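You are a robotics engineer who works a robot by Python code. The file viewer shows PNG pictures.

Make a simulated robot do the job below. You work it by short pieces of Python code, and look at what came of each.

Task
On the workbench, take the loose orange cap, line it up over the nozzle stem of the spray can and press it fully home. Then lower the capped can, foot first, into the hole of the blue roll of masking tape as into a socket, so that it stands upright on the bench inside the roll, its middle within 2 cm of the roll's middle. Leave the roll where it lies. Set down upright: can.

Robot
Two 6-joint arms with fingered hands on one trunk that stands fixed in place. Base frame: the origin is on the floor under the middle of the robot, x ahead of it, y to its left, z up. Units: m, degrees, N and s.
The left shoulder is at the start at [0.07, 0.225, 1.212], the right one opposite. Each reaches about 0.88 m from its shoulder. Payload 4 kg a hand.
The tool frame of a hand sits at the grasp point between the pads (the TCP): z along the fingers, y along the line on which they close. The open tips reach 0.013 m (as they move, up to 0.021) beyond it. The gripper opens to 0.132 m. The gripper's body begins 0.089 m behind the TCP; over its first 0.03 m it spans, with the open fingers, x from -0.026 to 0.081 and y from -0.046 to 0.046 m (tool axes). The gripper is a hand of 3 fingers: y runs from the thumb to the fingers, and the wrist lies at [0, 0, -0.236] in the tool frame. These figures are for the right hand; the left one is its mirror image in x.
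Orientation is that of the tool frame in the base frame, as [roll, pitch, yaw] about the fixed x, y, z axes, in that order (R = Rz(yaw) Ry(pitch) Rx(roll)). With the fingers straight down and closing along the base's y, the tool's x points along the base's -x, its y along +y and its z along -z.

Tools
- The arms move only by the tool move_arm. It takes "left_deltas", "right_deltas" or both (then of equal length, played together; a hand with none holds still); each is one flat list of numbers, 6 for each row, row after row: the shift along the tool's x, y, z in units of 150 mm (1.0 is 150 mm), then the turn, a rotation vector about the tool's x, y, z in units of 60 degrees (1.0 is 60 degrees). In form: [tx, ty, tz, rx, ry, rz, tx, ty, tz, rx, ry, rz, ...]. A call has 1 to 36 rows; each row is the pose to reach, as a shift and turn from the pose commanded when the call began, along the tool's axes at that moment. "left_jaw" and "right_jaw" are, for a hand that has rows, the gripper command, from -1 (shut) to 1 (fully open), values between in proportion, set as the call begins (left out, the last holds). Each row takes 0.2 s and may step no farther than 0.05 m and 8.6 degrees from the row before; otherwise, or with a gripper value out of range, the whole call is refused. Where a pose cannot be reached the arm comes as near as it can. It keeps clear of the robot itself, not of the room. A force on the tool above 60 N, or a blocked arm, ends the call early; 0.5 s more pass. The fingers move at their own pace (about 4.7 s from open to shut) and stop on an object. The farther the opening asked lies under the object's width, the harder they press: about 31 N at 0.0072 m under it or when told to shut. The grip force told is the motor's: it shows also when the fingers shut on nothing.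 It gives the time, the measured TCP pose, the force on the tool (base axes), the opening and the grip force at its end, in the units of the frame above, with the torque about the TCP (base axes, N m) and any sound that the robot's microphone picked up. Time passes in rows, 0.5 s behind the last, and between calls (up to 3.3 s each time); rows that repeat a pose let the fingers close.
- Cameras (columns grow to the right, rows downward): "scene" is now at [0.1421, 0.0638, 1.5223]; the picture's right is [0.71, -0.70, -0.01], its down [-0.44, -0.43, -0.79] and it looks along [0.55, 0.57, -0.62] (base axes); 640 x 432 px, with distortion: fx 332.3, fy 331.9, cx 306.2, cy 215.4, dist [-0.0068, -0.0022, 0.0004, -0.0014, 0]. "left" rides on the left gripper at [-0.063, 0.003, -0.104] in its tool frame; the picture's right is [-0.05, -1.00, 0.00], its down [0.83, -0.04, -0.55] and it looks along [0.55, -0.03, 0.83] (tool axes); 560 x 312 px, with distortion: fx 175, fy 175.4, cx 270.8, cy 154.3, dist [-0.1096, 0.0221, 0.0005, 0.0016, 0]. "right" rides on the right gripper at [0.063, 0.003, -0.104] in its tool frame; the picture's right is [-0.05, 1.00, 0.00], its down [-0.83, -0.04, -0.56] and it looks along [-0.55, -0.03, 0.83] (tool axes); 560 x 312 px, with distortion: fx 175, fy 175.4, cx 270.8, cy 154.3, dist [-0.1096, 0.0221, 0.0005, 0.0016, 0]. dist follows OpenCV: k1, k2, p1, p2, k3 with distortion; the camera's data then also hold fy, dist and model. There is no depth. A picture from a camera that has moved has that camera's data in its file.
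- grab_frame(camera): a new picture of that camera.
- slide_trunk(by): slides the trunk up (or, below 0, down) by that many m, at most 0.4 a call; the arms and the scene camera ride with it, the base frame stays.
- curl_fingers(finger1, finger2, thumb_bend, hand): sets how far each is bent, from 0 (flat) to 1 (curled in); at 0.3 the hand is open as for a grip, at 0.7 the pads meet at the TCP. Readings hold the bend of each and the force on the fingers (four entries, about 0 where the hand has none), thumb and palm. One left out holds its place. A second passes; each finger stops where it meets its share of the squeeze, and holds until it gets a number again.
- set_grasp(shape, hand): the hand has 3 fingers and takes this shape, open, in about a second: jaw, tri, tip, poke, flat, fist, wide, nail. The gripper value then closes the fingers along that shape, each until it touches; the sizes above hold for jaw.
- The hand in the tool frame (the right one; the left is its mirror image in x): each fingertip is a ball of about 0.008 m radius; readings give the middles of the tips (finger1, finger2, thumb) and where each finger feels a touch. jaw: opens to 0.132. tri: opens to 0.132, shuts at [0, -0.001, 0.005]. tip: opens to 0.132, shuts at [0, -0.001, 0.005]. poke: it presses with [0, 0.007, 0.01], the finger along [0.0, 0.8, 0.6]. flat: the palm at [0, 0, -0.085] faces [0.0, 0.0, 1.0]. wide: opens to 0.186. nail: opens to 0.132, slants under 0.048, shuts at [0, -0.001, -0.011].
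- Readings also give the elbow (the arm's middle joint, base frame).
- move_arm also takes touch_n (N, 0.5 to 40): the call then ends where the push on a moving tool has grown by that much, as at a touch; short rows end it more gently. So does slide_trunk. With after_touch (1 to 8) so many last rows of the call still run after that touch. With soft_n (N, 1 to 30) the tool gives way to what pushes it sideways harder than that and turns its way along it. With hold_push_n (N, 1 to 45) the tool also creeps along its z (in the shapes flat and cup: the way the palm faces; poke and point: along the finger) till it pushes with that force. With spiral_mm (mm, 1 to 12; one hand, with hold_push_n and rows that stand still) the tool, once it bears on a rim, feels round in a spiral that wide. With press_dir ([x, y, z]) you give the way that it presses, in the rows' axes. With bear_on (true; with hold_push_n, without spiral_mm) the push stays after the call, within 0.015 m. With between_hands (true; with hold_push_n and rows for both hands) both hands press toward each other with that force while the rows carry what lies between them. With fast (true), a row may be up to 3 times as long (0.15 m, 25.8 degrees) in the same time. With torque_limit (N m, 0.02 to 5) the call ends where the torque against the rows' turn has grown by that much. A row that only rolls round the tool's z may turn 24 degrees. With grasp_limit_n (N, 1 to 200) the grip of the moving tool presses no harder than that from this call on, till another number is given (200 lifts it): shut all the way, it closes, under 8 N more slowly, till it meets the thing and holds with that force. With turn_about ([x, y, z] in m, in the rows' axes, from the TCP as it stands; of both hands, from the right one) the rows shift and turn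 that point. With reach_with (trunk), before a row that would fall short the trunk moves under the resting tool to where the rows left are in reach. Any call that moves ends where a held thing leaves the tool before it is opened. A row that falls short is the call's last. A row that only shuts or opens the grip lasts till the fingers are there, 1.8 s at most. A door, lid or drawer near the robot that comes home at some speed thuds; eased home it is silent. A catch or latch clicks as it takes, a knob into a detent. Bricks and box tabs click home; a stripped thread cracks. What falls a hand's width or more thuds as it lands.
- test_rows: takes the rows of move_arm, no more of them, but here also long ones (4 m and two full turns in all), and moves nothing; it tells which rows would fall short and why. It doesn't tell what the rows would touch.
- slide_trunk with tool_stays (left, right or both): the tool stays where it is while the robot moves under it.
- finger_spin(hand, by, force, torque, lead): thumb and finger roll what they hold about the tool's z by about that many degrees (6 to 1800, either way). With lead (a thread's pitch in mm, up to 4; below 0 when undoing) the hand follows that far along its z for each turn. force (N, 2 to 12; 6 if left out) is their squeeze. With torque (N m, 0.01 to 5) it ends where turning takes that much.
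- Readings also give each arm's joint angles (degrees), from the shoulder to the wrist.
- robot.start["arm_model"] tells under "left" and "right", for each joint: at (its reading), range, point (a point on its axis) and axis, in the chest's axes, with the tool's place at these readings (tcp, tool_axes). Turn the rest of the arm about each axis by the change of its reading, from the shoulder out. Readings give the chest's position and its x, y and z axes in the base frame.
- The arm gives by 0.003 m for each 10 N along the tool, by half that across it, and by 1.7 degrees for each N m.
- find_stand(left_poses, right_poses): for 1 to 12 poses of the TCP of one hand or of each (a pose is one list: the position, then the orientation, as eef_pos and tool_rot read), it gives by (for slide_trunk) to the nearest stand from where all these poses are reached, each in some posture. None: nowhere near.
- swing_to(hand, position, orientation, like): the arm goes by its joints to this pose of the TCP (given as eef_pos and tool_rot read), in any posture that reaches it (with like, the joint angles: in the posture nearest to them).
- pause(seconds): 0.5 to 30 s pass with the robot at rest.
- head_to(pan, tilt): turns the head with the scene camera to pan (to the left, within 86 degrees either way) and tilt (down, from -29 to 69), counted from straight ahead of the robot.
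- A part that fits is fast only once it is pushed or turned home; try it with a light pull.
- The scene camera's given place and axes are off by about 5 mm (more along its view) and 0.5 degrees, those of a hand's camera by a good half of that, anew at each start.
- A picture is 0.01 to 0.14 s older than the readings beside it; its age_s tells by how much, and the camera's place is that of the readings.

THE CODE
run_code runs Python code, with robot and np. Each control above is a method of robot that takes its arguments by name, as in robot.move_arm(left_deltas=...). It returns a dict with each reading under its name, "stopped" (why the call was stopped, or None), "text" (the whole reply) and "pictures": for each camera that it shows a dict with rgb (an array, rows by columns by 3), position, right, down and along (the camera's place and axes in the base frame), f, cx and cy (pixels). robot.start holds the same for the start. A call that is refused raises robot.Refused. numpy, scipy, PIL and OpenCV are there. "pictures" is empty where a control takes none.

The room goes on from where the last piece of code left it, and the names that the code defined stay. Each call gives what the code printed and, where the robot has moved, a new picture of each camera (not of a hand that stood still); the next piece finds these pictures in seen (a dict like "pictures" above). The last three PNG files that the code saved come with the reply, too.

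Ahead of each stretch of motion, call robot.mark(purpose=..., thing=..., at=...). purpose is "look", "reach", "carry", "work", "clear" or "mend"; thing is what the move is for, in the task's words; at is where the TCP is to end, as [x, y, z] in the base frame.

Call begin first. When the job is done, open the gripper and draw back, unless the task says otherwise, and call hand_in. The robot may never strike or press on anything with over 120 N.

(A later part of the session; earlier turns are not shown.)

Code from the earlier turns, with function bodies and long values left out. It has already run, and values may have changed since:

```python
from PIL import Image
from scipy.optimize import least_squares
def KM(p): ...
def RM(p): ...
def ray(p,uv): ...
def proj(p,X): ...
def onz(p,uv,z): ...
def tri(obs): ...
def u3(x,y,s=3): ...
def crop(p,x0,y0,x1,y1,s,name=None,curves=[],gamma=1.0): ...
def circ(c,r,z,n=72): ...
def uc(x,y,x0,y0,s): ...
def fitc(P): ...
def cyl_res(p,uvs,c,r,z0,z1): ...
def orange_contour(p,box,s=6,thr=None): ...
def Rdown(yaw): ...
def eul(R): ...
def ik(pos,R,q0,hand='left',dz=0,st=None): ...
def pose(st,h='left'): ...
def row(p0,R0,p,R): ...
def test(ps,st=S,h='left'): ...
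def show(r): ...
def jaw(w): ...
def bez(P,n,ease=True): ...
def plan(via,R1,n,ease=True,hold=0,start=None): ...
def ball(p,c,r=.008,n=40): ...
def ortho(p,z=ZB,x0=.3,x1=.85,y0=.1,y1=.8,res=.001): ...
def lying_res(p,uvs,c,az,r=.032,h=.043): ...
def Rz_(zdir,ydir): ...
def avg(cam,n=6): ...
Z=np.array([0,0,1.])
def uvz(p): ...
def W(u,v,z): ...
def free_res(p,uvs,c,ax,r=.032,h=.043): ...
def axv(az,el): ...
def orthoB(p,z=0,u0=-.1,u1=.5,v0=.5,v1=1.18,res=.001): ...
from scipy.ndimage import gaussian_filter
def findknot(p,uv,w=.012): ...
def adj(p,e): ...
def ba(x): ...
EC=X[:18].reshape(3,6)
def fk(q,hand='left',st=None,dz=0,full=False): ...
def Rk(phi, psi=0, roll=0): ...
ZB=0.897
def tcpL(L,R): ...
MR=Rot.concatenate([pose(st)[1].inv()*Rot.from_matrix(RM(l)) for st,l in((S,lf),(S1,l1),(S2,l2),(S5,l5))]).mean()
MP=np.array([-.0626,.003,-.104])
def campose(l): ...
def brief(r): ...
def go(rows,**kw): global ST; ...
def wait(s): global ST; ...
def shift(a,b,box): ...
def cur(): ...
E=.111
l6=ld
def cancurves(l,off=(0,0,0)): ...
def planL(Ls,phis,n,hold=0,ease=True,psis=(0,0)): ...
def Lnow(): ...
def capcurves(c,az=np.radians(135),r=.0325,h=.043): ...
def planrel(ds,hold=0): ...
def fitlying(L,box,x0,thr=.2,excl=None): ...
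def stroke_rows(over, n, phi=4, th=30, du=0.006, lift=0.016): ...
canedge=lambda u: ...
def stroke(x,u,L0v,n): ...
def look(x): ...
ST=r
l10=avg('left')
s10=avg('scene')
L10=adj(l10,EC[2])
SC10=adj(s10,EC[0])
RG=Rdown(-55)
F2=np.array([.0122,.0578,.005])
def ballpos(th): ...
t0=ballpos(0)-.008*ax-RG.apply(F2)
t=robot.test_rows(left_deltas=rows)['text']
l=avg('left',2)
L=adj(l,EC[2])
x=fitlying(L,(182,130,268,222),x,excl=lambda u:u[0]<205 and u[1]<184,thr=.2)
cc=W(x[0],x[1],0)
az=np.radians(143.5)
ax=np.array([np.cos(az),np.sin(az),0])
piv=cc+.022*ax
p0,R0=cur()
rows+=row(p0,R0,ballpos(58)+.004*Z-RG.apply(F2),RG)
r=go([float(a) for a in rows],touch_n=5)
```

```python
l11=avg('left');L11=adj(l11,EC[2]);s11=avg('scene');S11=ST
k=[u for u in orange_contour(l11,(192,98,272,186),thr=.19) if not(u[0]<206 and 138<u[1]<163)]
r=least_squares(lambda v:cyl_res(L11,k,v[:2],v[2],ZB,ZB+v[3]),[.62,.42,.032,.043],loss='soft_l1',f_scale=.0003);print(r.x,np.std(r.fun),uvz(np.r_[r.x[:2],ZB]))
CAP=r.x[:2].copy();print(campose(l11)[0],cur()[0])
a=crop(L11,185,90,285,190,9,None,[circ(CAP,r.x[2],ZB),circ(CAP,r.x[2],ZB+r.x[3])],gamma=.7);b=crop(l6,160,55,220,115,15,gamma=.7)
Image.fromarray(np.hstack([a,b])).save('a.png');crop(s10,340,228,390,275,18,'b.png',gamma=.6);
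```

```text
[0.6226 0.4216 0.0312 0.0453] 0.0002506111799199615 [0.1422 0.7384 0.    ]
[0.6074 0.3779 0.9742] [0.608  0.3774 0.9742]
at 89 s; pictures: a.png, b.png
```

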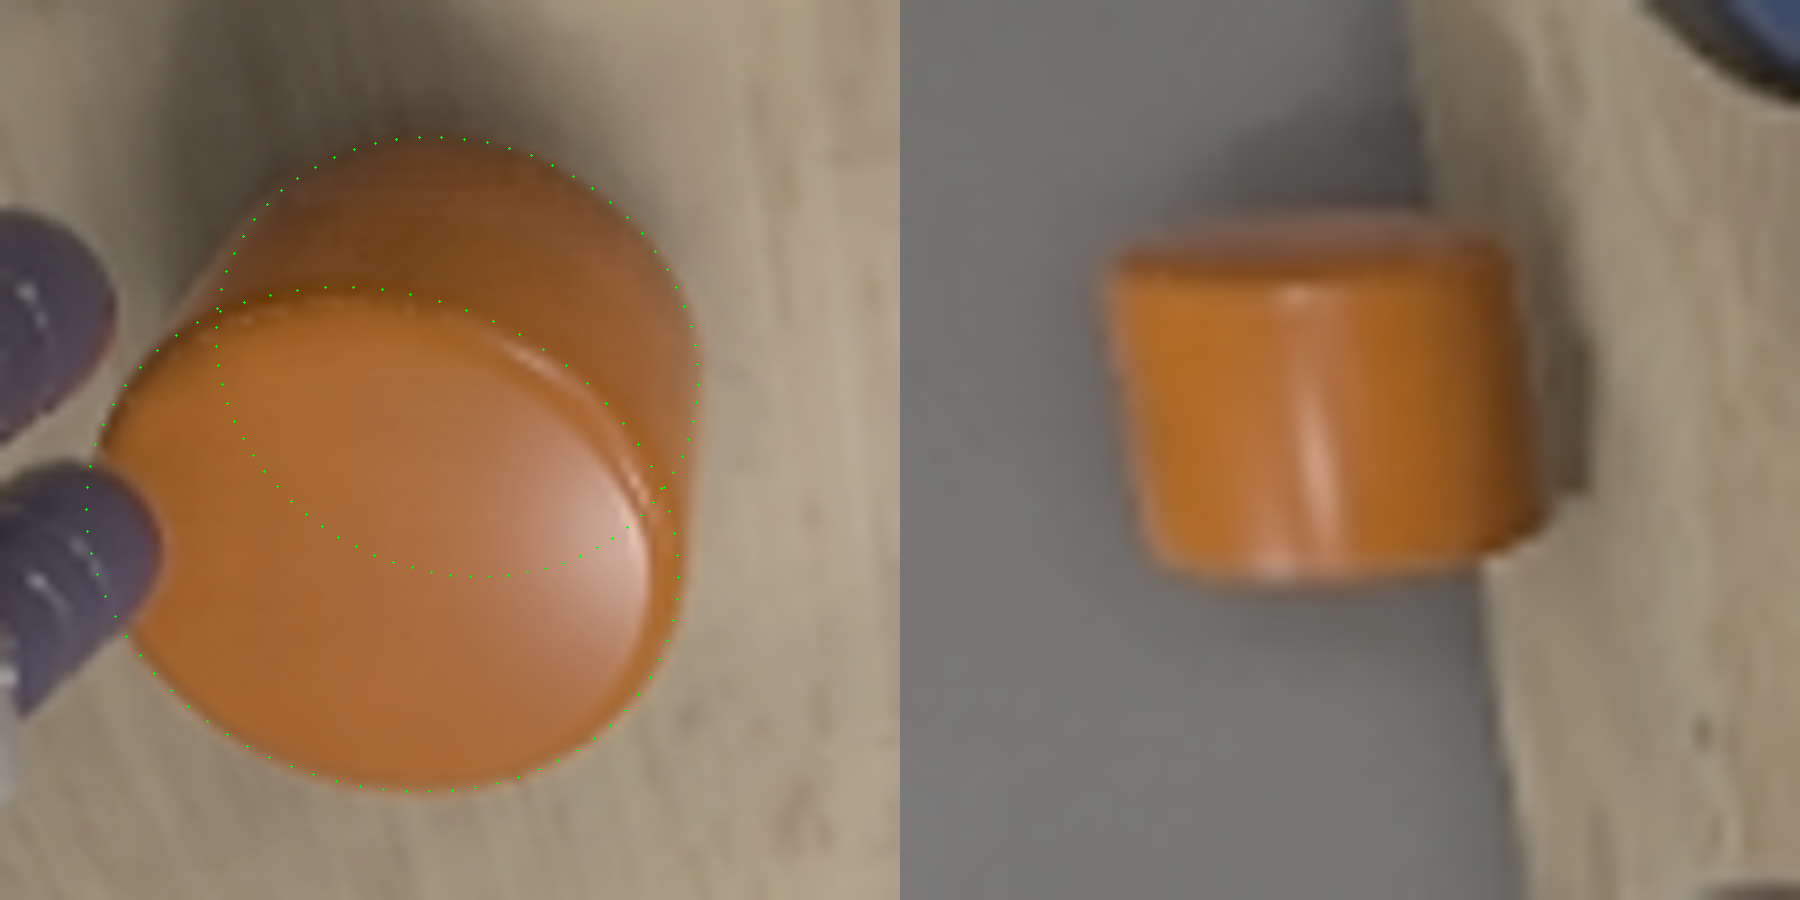

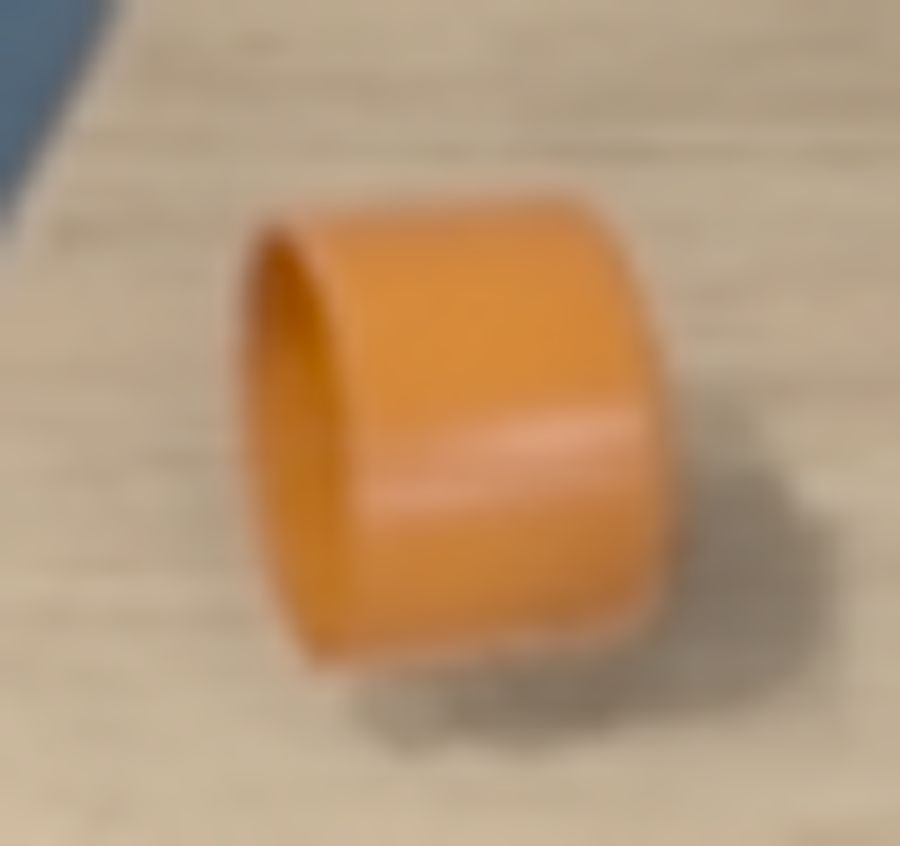

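```python
CAP=np.array([.6229,.4213]);HG=.026
robot.mark(purpose='reach',thing='orange cap',at=[float(CAP[0]),float(CAP[1]),ZB+HG])
go(plan([[*CAP,ZB+.085],[*CAP,ZB+.075],[*CAP,ZB+.06],[*CAP,ZB+HG]],RG,8,start=cur()),left_jaw=jaw(.09),grasp_limit_n=6)
r=go([0.]*6,left_jaw=-1,grasp_limit_n=6)
if r['left_finger forces'][4]<3: r=go([0.]*6)
la=avg('left',3);Sa=ST;pa=cur();print(pa[0])
robot.mark(purpose='carry',thing='orange cap',at=[float(CAP[0]),float(CAP[1]),ZB+HG+.008])
r=go(planrel([(0,0,.002),(0,0,.005),(0,0,.008)],8))
lb=avg('left',3)
Image.fromarray(np.hstack([crop(l,165,60,370,220,4,gamma=.7) for l in(la,lb)])).save('a.png')
print(shift(la,lb,(225,165,310,205)),shift(la,lb,(205,120,240,180)))
```

```text
t 91.0 None [0.6232, 0.4216, 0.9222] [-180.0, 0.0, 124.7] F [0.0, 0.0, 0.8] T [-0.03, 0.01, -0.01] open 0.0898 [0.1, 0.0, 0.1, 0.0, 0.0, 0.0] 
   tips [[-0.0126, 0.0523, 0.005], [0.012, 0.0532, 0.0053], [0.0005, -0.0545, 0.0047]] touch None 
t 93.8 None [0.6232, 0.4215, 0.9226] [179.9, 0.0, 124.7] F [-0.04, 0.02, 0.1] T [0.0, 0.02, -0.02] open 0.0568 [3.6, 3.9, 0.1, 0.0, 7.4, 0.0] 
   tips [[-0.0115, 0.0259, 0.0053], [0.0125, 0.027, 0.0058], [-0.0004, -0.0502, 0.0038]] touch [[-0.0106, 0.02, 0.0051], [0.0105, 0.0212, 0.0051], [0.0007, -0.0428, 0.0037]] 
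[0.6231 0.4215 0.9228]
t 96.1 None [0.6243, 0.4211, 0.9313] [179.9, 0.0, 124.7] F [0.25, 0.01, -0.1] T [-0.01, 0.01, 0.0] open 0.0568 [3.7, 3.9, 0.0, 0.0, 7.6, 0.1] 
   tips [[-0.0115, 0.0259, 0.0053], [0.0117, 0.0261, 0.0059], [-0.0004, -0.0502, 0.0038]] touch [[-0.0102, 0.0197, 0.0047], [0.0106, 0.0218, 0.0053], [0.0018, -0.0427, 0.0038]] 
(0.25, 0.125, 0.99) (0.25, 0.125, 0.96)
at 96 s; pictures: scene, left, a.png
```

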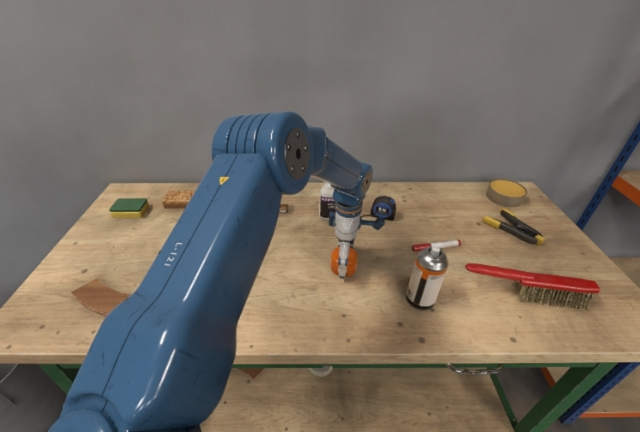

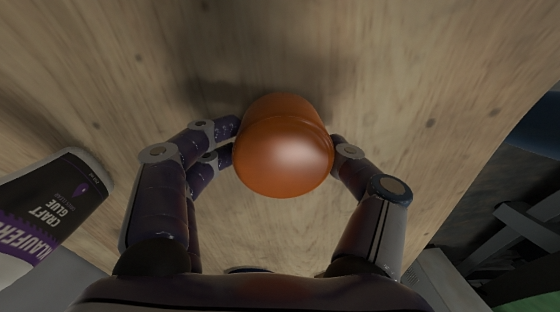

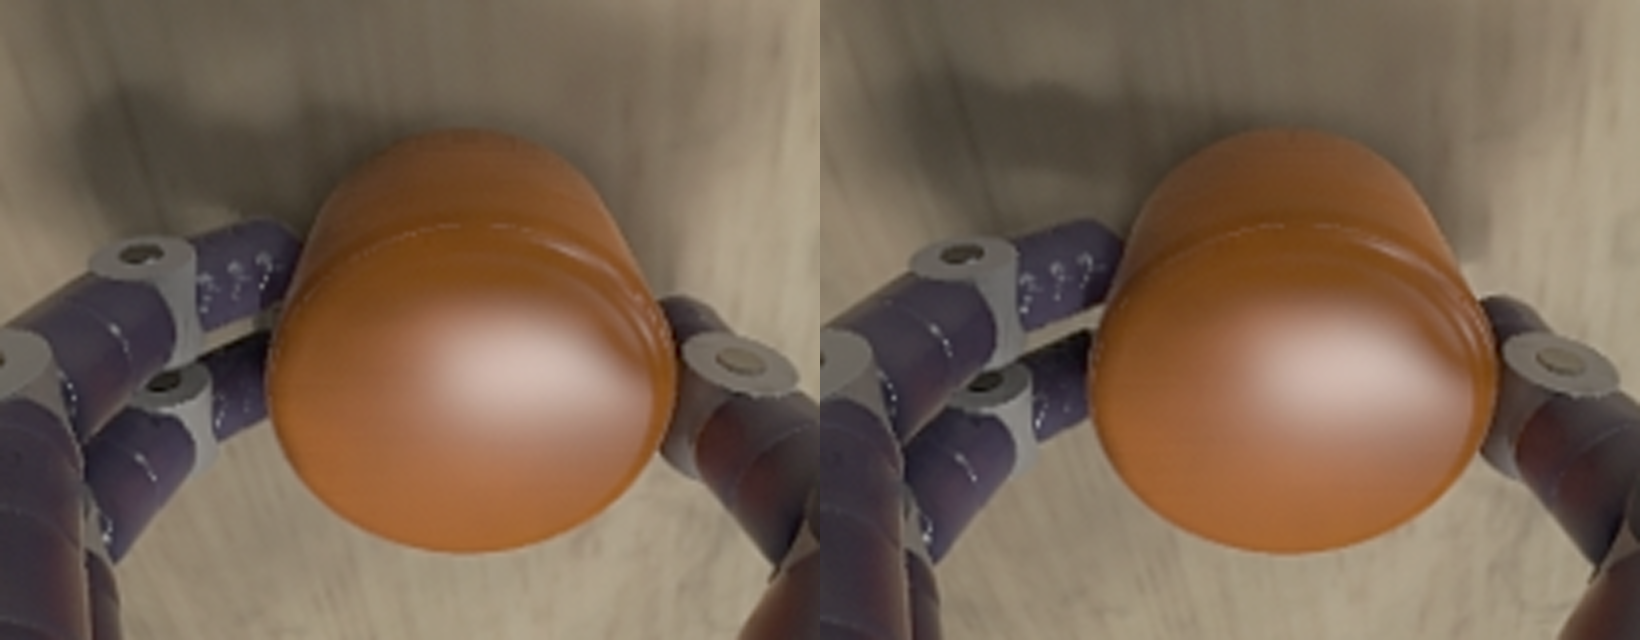

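```python
r=wait(2.5);lc=avg('left',3)
print(shift(lb,lc,(225,165,310,205)),shift(lb,lc,(205,120,240,180)),shift(lb,lc,(330,130,400,200)))
def toolcam(l):
    q=dict(l);q['position']=MP.copy();q['right'],q['down'],q['along']=MR.as_matrix().T;return adj(q,EC[2])
def edgepts(l,ctr,r0,r1,angs,mode='or'):
    from scipy.ndimage import map_coordinates
    a=l['rgb'].astype(float);g=a[...,0]-a[...,1]*1.1;out=[]
    for t in np.radians(angs):
        rr=np.arange(r0,r1,.1);X=ctr[0]+rr*np.cos(t);Y=ctr[1]+rr*np.sin(t)
        v=gaussian_filter(map_coordinates(g,[Y,X],order=3),5);k=np.argmin(np.gradient(v));out.append((X[k],Y[k]))
    return out
def capsd(P,c,ax,r=.0317,h=.047,f=.003):
    P=P-c;s=P@ax;rad=np.sqrt(np.maximum((P**2).sum(-1)-s**2,0))
    a=s-(h-f);b=rad-(r-f);top=np.where((a>0)&(b>0),np.hypot(a,b),np.maximum(a,b))-f
    a=-s;b=rad-r;bot=np.where((a>0)&(b>0),np.hypot(a,b),np.maximum(a,b));return np.maximum(top,bot)
def capfit(l,ctr,fix=None,rh=(.0317,.047)):
    T=toolcam(l);k=edgepts(l,ctr,38,62,np.arange(0,360,6));D=np.array([ray(T,u)[1] for u in k]);P=T['position']+D[:,None]*np.linspace(.06,.19,700)[None,:,None]
    def ax(v): a=np.array([v[0],v[1],-1.]);return a/np.linalg.norm(a)
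    if fix is not None:
        r=least_squares(lambda v:capsd(P,np.r_[v[:2],fix],-Z,v[2],v[3]).min(1),[0,-.01,.032,.047],loss='soft_l1',f_scale=.0002)
    else:
        r=least_squares(lambda v:capsd(P,v[:3],ax(v[3:]),*rh).min(1),[0,-.01,.026,0,0],loss='soft_l1',f_scale=.0002)
    print(r.x,np.median(np.abs(r.fun)).round(5));return r.x
v=capfit(la,(283,148),fix=.0258);RH=tuple(v[2:4]);capfit(la,(283,148),rh=RH);CH=capfit(lc,(283,148),rh=RH)
# can position from the view taken after letting go
noz=uc(808,405,170,50,8);print('nozzle',onz(L10,noz,ZB+.157),campose(l10)[0])
ring=[uc(a,b,170,50,8) for a,b in[(628,340),(645,425),(710,495),(805,518),(900,493),(965,425),(987,340),(965,245),(652,240)]]
print(fitc([onz(L10,u,ZB+.125) for u in ring]))
crop(SC10,395,235,465,320,12,'a.png',[circ((.6685,.23),.0325,ZB),circ((.6685,.23),.0325,ZB+.125),circ((.6685,.23),.008,ZB+.157,24)]);
```

```text
t 98.6 None [0.6243, 0.4211, 0.9313] [179.9, 0.0, 124.7] F [-0.13, -0.03, -0.11] T [0.0, -0.01, 0.05] open 0.0568 [3.6, 3.9, 0.0, 0.0, 7.5, 0.0] 
   tips [[-0.0115, 0.0259, 0.0053], [0.0117, 0.0261, 0.0059], [-0.0004, -0.0502, 0.0038]] touch [[-0.0093, 0.0198, 0.0045], [0.0107, 0.0211, 0.0049], [0.001, -0.0431, 0.0044]] 
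(0.0, 0.0, 1.0) (0.0, 0.0, 1.0) (0.0, 0.0, 1.0)
[-0.0016 -0.0099  0.0312  0.0473] 0.00011
[-0.0018 -0.0103  0.0257  0.0058  0.0162] 0.0001
[-0.0018 -0.0106  0.0257  0.0039  0.0185] 0.00014
nozzle [0.6675 0.229  1.054 ] [0.6697 0.2308 1.1671]
(array([0.6683, 0.2287]), np.float64(0.0321), np.float64(0.0003))
at 99 s; pictures: scene, a.png
```

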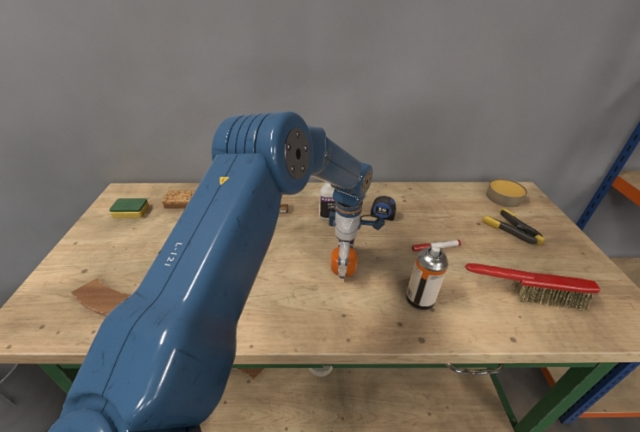

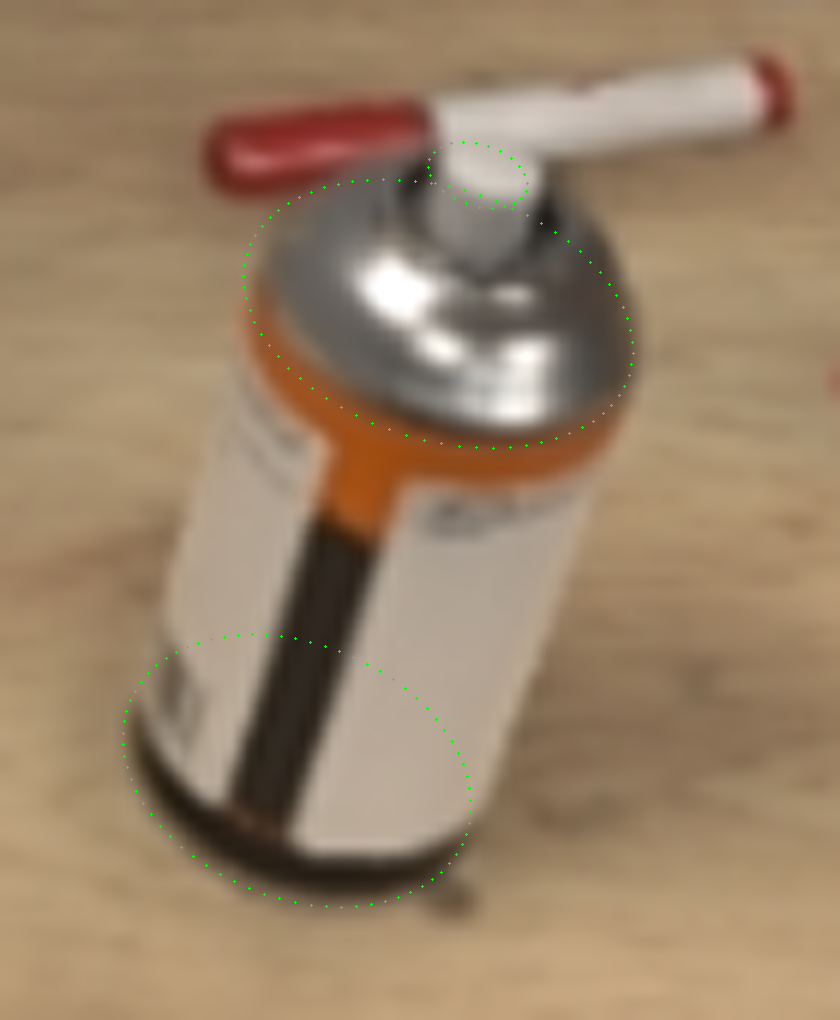

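```python
CAN=np.array([.6683,.229]);CO=np.array([-.0017,-.0103,.0257])
above=np.r_[CAN,ZB+.157+.014]-RG.apply(CO);pre=above+RG.apply([.052,0,0]);c=cur()
robot.mark(purpose='carry',thing='orange cap',at=[float(a) for a in above])
rows=plan([c[0]+.10*Z,pre+RG.apply([.07,0,0]),pre],RG,16,hold=1,start=c);t=robot.test_rows(left_deltas=rows)['text'];assert t.startswith('every'),t
r=go(rows);l12=avg('left');L12=adj(l12,EC[2]);print(capfit(l12,(283,148),rh=RH))
crop(L12,215,0,350,205,7,'a.png',[circ(CAN,.0322,ZB+.125),circ(CAN,.008,ZB+.157,24),circ(CAN,.015,ZB+.145,36)],gamma=.7);
```

```text
t 102.2 None [0.647, 0.2793, 1.0933] [-179.9, -0.1, 125.2] F [0.6, -0.3, -0.1] T [0.0, -0.02, 0.01] open 0.0568 [3.5, 3.9, 0.0, 0.0, 7.4, 0.1] 
   tips [[-0.0115, 0.0259, 0.0053], [0.0117, 0.0261, 0.0059], [-0.0004, -0.0502, 0.0038]] touch [[-0.0095, 0.02, 0.0048], [0.0103, 0.0205, 0.0043], [0.0015, -0.0432, 0.0042]] 
[-0.0019 -0.0102  0.0255  0.001   0.005 ] 0.00016
[-0.0019 -0.0102  0.0255  0.001   0.005 ]
at 102 s; pictures: scene, left, a.png
```

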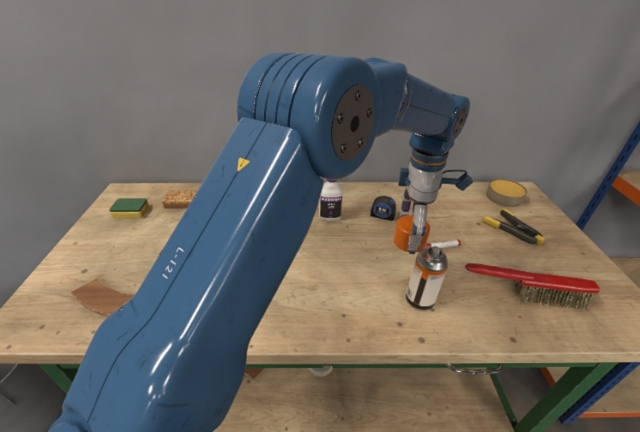

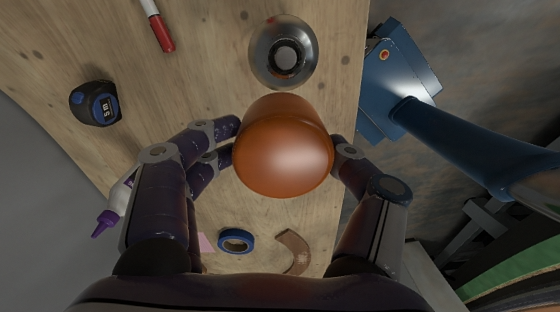

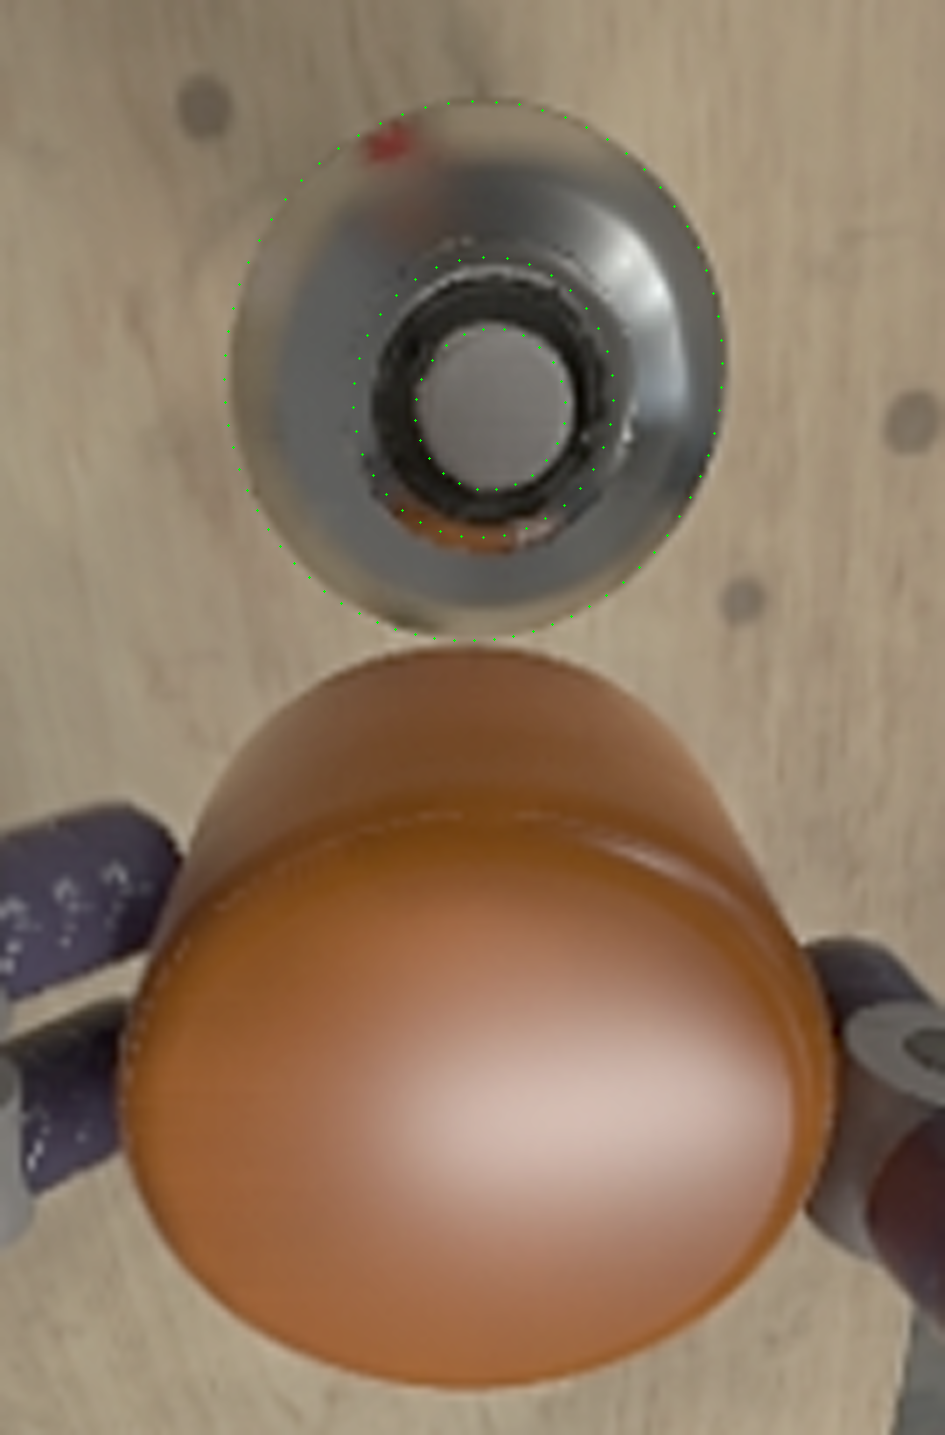

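```python
c=campose(l12);CANc=np.r_[CAN,0]+RG.apply([-.00025,-.00035,0]);CO=np.array([-.0018,-.0102,.0256])
tg=CANc+(ZB+.138)*Z-RG.apply(CO);top=np.r_[tg[:2],c[0][2]]
robot.mark(purpose='carry',thing='orange cap',at=[float(a) for a in tg])
r=go(plan([top,top,top-.01*Z,tg],RG,9,hold=2,start=c))
l13=avg('left');s13=avg('scene');L13=adj(l13,EC[2]);SC13=adj(s13,EC[0]);print(cur()[0],tg)
T=toolcam(l13)
crop(T,225,55,345,205,9,'a.png',[circ(CO,.0322,CO[2]+.013),circ(CO,.0325,CO[2]+.138),circ(CO,.0312,CO[2])],gamma=.7)
crop(SC13,395,205,475,320,11,'b.png');
```

```text
t 104.7 None [0.6757, 0.2351, 1.0611] [-179.7, 0.2, 125.2] F [-0.09, -0.05, -0.04] T [-0.03, 0.02, 0.01] open 0.0568 [3.5, 4.0, 0.0, 0.0, 7.4, 0.1] 
   tips [[-0.0115, 0.0259, 0.0053], [0.0117, 0.0261, 0.0059], [-0.0004, -0.0502, 0.0038]] touch [[-0.01, 0.0195, 0.0046], [0.0115, 0.0206, 0.0046], [0.001, -0.0427, 0.004]] 
[0.6768 0.2353 1.0614] [0.6755 0.2359 1.0606]
at 105 s; pictures: scene, left, a.png, b.png
```

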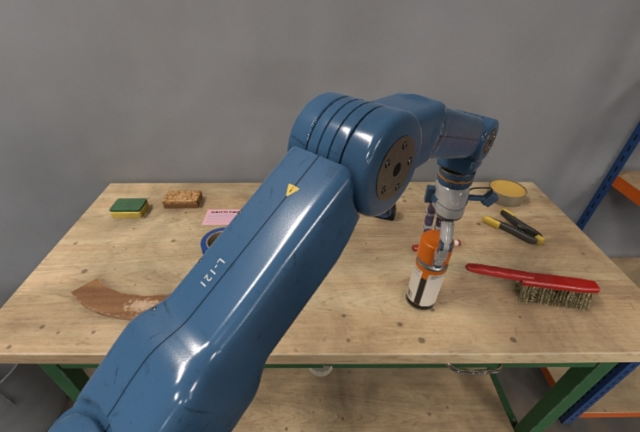

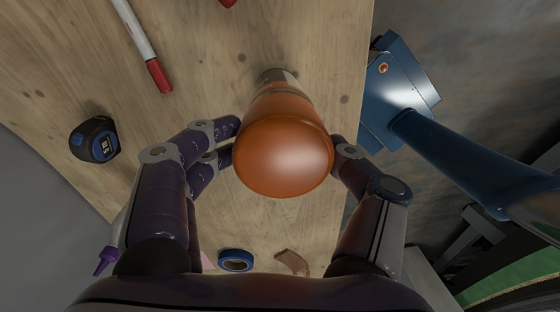

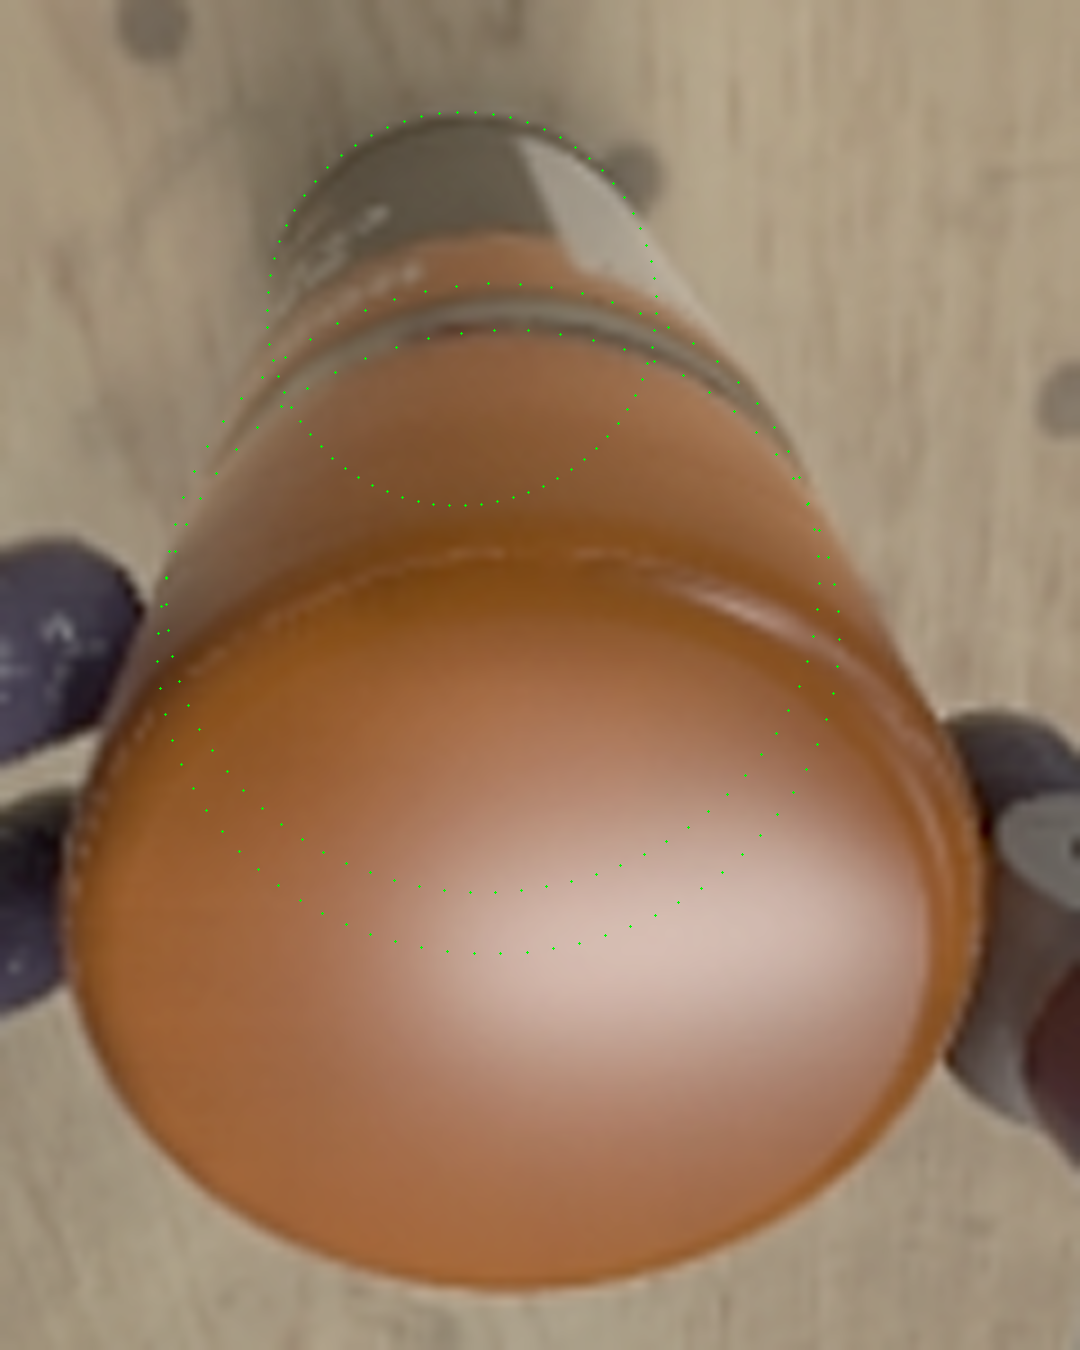

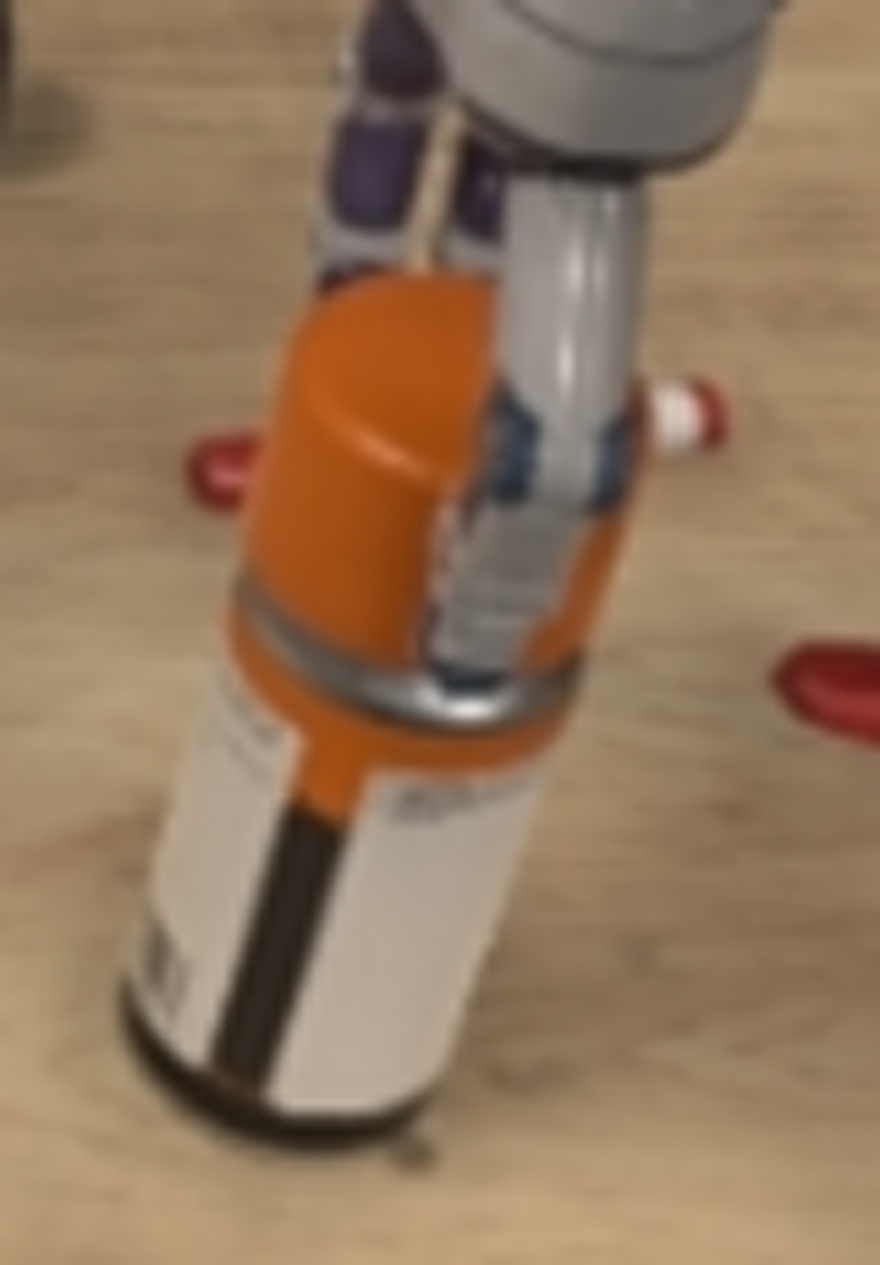

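```python
def toolrows(ds,hold=0):
    rows=[[d[0]/.15,d[1]/.15,d[2]/.15,0,0,0] for d in ds];rows+=[rows[-1]]*hold;return [float(a) for r in rows for a in r]
robot.mark(purpose='work',thing='orange cap (press it home on the spray can)',at=[float(tg[0]),float(tg[1]),ZB+.148])
r=go(toolrows([(.0005,-.0003,.0015*k) for k in range(1,15)],2),touch_n=4);print(cur()[0],'rim',cur()[0][2]-CO[2]-ZB)
l=avg('left',3);s=avg('scene',3);capfit(l,(283,148),rh=RH)
Image.fromarray(np.hstack([crop(l,205,55,365,205,6,gamma=.7),crop(s,395,220,475,320,9)])).save('a.png')
```

```text
t 106.8 stopped in row 8 (left hand): the force on the tool changed by as much as was asked; the commanded pose now lies on the row's line, as far along as the tool got [0.6763, 0.2359, 1.053] [-179.7, 0.2, 125.2] F [0.9, -0.2, 2.0] T [-0.01, 0.01, 0.02] open 0.0568 [4.0, 4.1, 0.0, 0.1, 8.1, 0.0] 
   tips [[-0.0115, 0.0259, 0.0053], [0.0113, 0.0261, 0.0051], [-0.0004, -0.0502, 0.0038]] touch [[-0.0106, 0.0202, 0.0041], [0.0105, 0.0206, 0.0052], [0.001, -0.0435, 0.004]] 
[0.6766 0.236  1.053 ] rim 0.1303692613763543
[-0.002  -0.0107  0.0252  0.003   0.0036] 0.00023
at 107 s; pictures: scene, left, a.png
```

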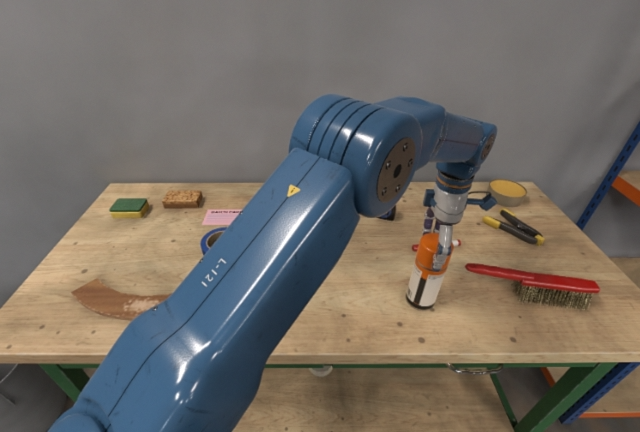

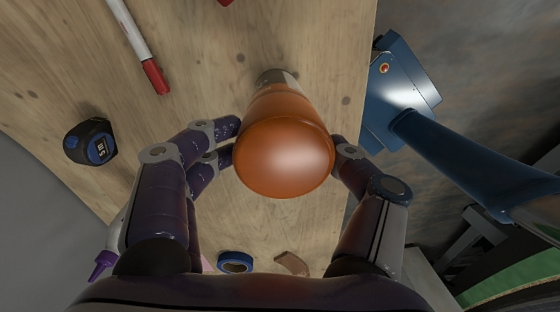

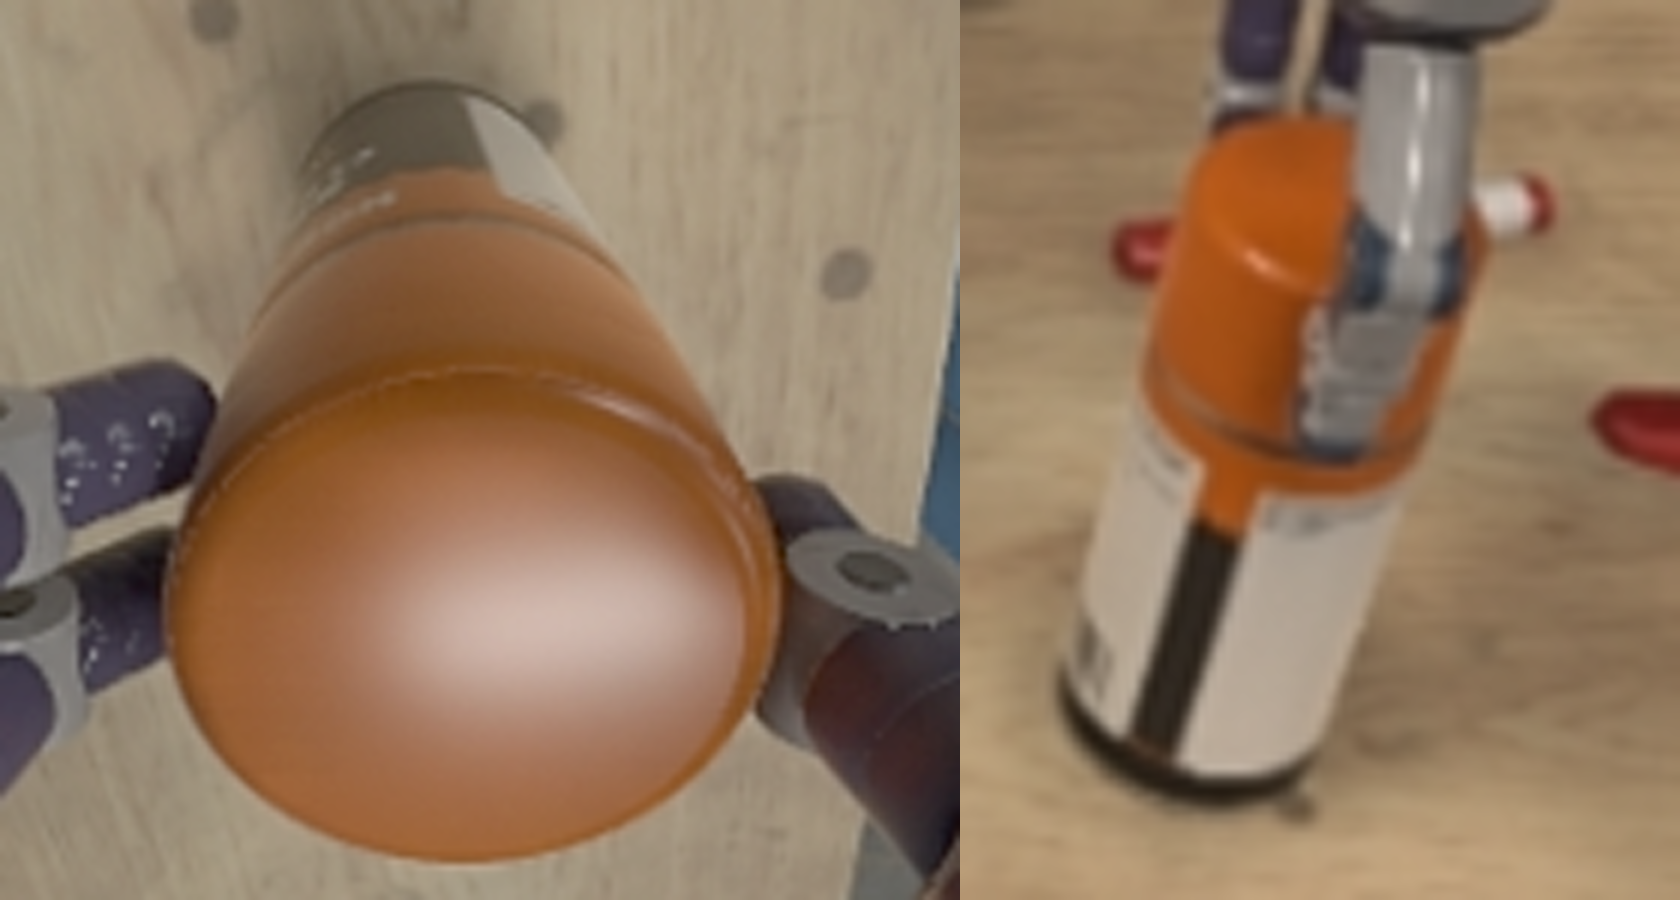

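```python
r=go([0.]*6*4,hold_push_n=7,left_jaw=-1,grasp_limit_n=16);print(r['text'].split('\n')[-2:])
r=go([0.]*6*8,hold_push_n=20);print(r['text'].split('\n')[-2:]);print(cur()[0])
l=avg('left',3);s=avg('scene',3);capfit(l,(283,148),rh=RH)
Image.fromarray(np.hstack([crop(l,205,55,365,205,6,gamma=.7),crop(s,395,220,475,320,9)])).save('a.png')
```

```text
t 107.9 None [0.676, 0.2344, 1.0518] [-179.8, 0.2, 125.2] F [0.63, -0.89, 3.76] T [0.01, -0.05, -0.02] open 0.0566 [9.9, 10.1, 0.1, 0.0, 18.5, 0.1] 
   tips [[-0.0125, 0.0252, 0.0052], [0.0113, 0.0261, 0.0051], [0.0003, -0.0488, 0.004]] touch [[-0.0104, 0.0208, 0.0053], [0.011, 0.0199, 0.0045], [0.001, -0.0441, 0.0038]] 
['chest axes: [[0.9998, 0.0, -0.0185], [0.0, 1.0, 0.0006], [0.0185, -0.0006, 0.9998]]', 'head pan, tilt: [45.3, 37.2]']
t 109.6 None [0.6751, 0.2353, 1.0487] [-179.9, 0.3, 125.2] F [4.41, -0.99, 17.09] T [-0.02, 0.03, 0.0] open 0.0572 [10.9, 10.6, 0.1, 0.0, 18.0, 0.0] 
   tips [[-0.0117, 0.0261, 0.0053], [0.0113, 0.0261, 0.0051], [0.0003, -0.0488, 0.004]] touch [[-0.0108, 0.0205, 0.005], [0.0111, 0.0219, 0.0053], [0.002, -0.0436, 0.0045]] snap
['head pan, tilt: [45.3, 37.2]', 'heard: snap']
[0.6759 0.2353 1.0487]
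[-0.0035 -0.0094  0.0226  0.0389 -0.0122] 0.00029
at 110 s; pictures: scene, left, a.png
```

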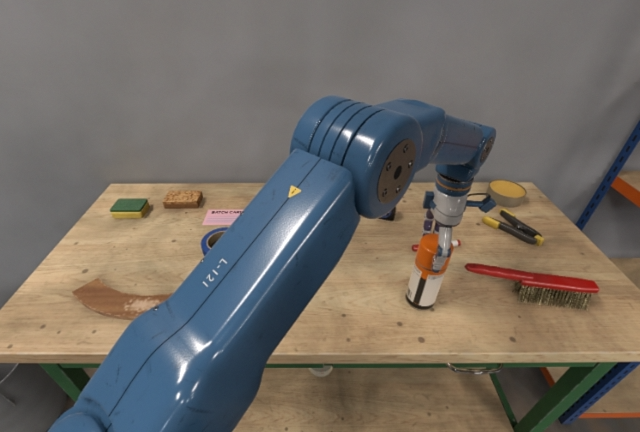

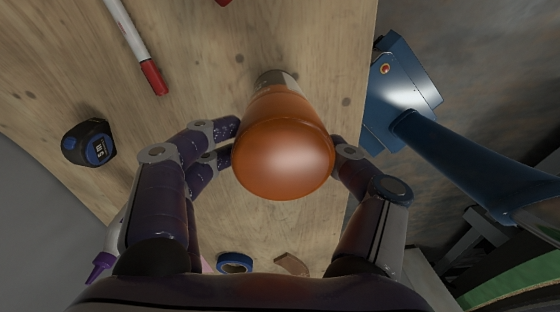

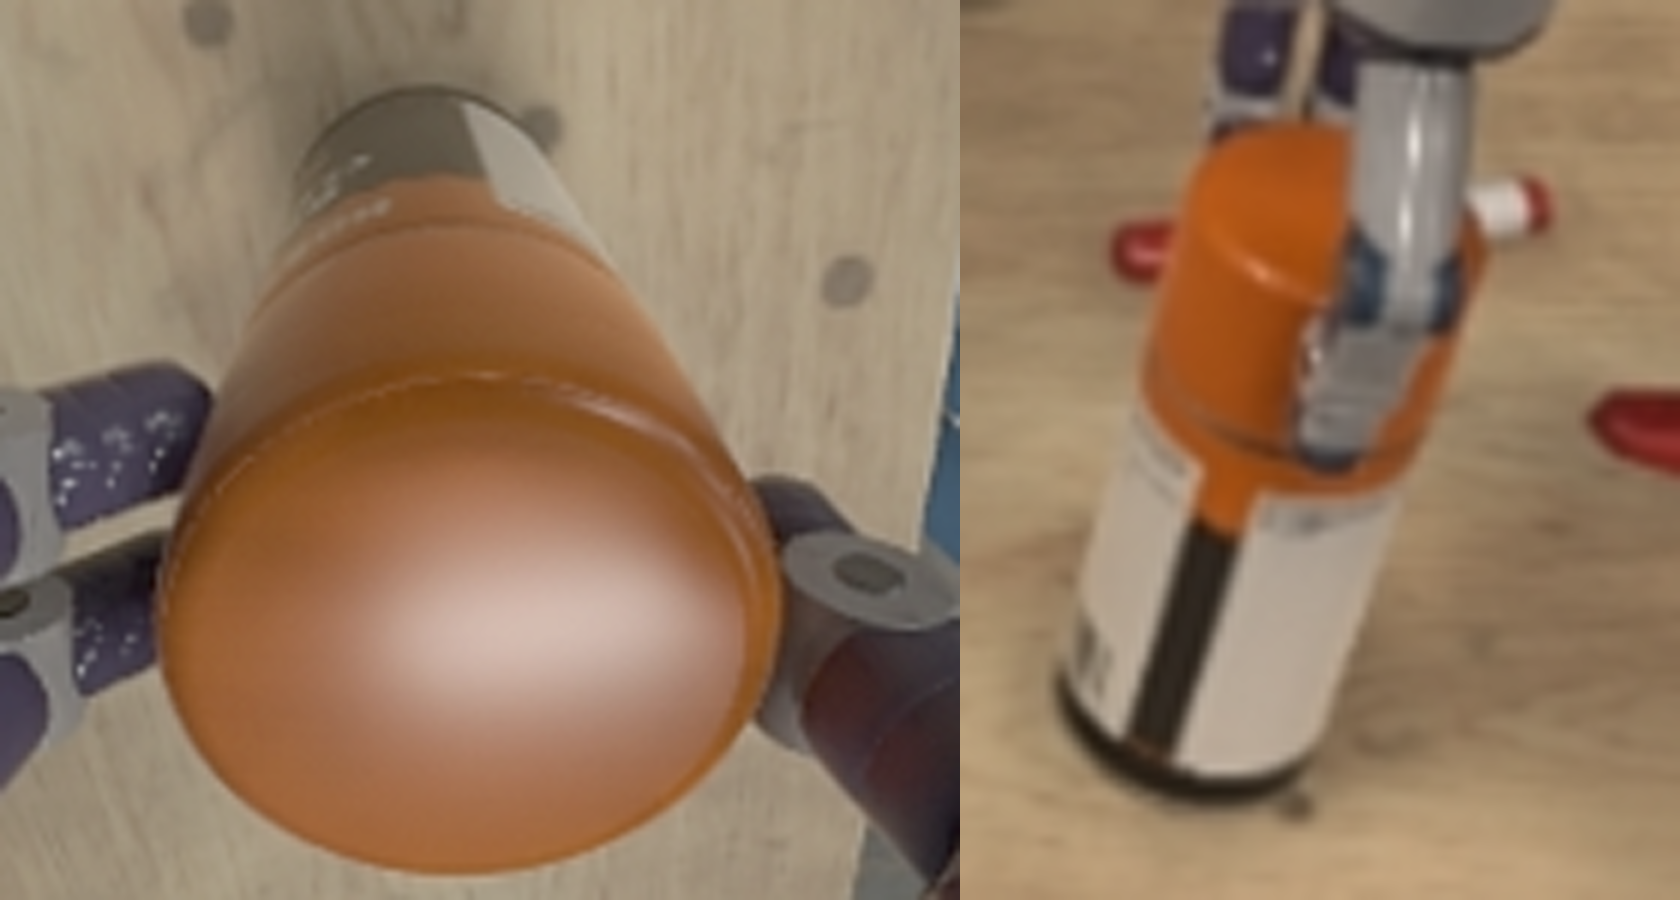

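```python
s_a=avg('scene');l_a=l
d=RG.inv().apply([.0012,-.0003,0])
r=go(toolrows([d*.5,d],5),hold_push_n=27);print(cur()[0])
s_b=avg('scene');l_b=avg('left',3);capfit(l_b,(283,148),rh=RH)
print('cap top shift in scene',shift(s_a,s_b,(417,231,436,256)),'can foot',shift(s_a,s_b,(402,285,445,312)))
robot.mark(purpose='work',thing='orange cap (light pull to check the fit)',at=[float(tg[0]),float(tg[1]),1.055])
r=go(toolrows([(0,0,-.002),(0,0,-.004),(0,0,-.006),(0,0,-.008)],3));print(cur()[0])
s_c=avg('scene');l_c=avg('left',3)
Image.fromarray(np.hstack([crop(s,395,220,465,320,9) for s in(s_a,s_b,s_c)])).save('a.png')
```

```text
t 111.2 None [0.6747, 0.2344, 1.0488] [-179.8, 0.3, 125.2] F [3.54, -0.81, 25.11] T [-0.08, 0.07, 0.02] open 0.0569 [11.0, 10.8, 0.0, 0.0, 18.4, 0.0] 
   tips [[-0.0117, 0.0261, 0.0053], [0.0113, 0.0261, 0.0051], [0.0008, -0.0491, 0.0035]] touch [[-0.0101, 0.0205, 0.0045], [0.011, 0.0213, 0.0047], [0.0013, -0.0425, 0.0029]] 
[0.6763 0.2351 1.0476]
[-0.0025 -0.0097  0.0218  0.0048 -0.0012] 0.00021
cap top shift in scene (0.125, 0.25, 0.96) can foot (0.125, 0.0, 1.0)
t 112.7 None [0.6757, 0.2337, 1.0479] [-179.8, 0.2, 125.2] F [2.5, -1.01, 13.71] T [-0.01, -0.03, 0.03] open 0.057 [9.7, 9.6, 0.1, 0.0, 17.8, 0.1] 
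   tips [[-0.0117, 0.0261, 0.0053], [0.0113, 0.0261, 0.0051], [0.0008, -0.0491, 0.0035]] touch [[-0.0095, 0.0203, 0.0052], [0.011, 0.0207, 0.0052], [0.0009, -0.0434, 0.0031]] 
[0.6757 0.2344 1.0485]
at 113 s; pictures: scene, a.png
```

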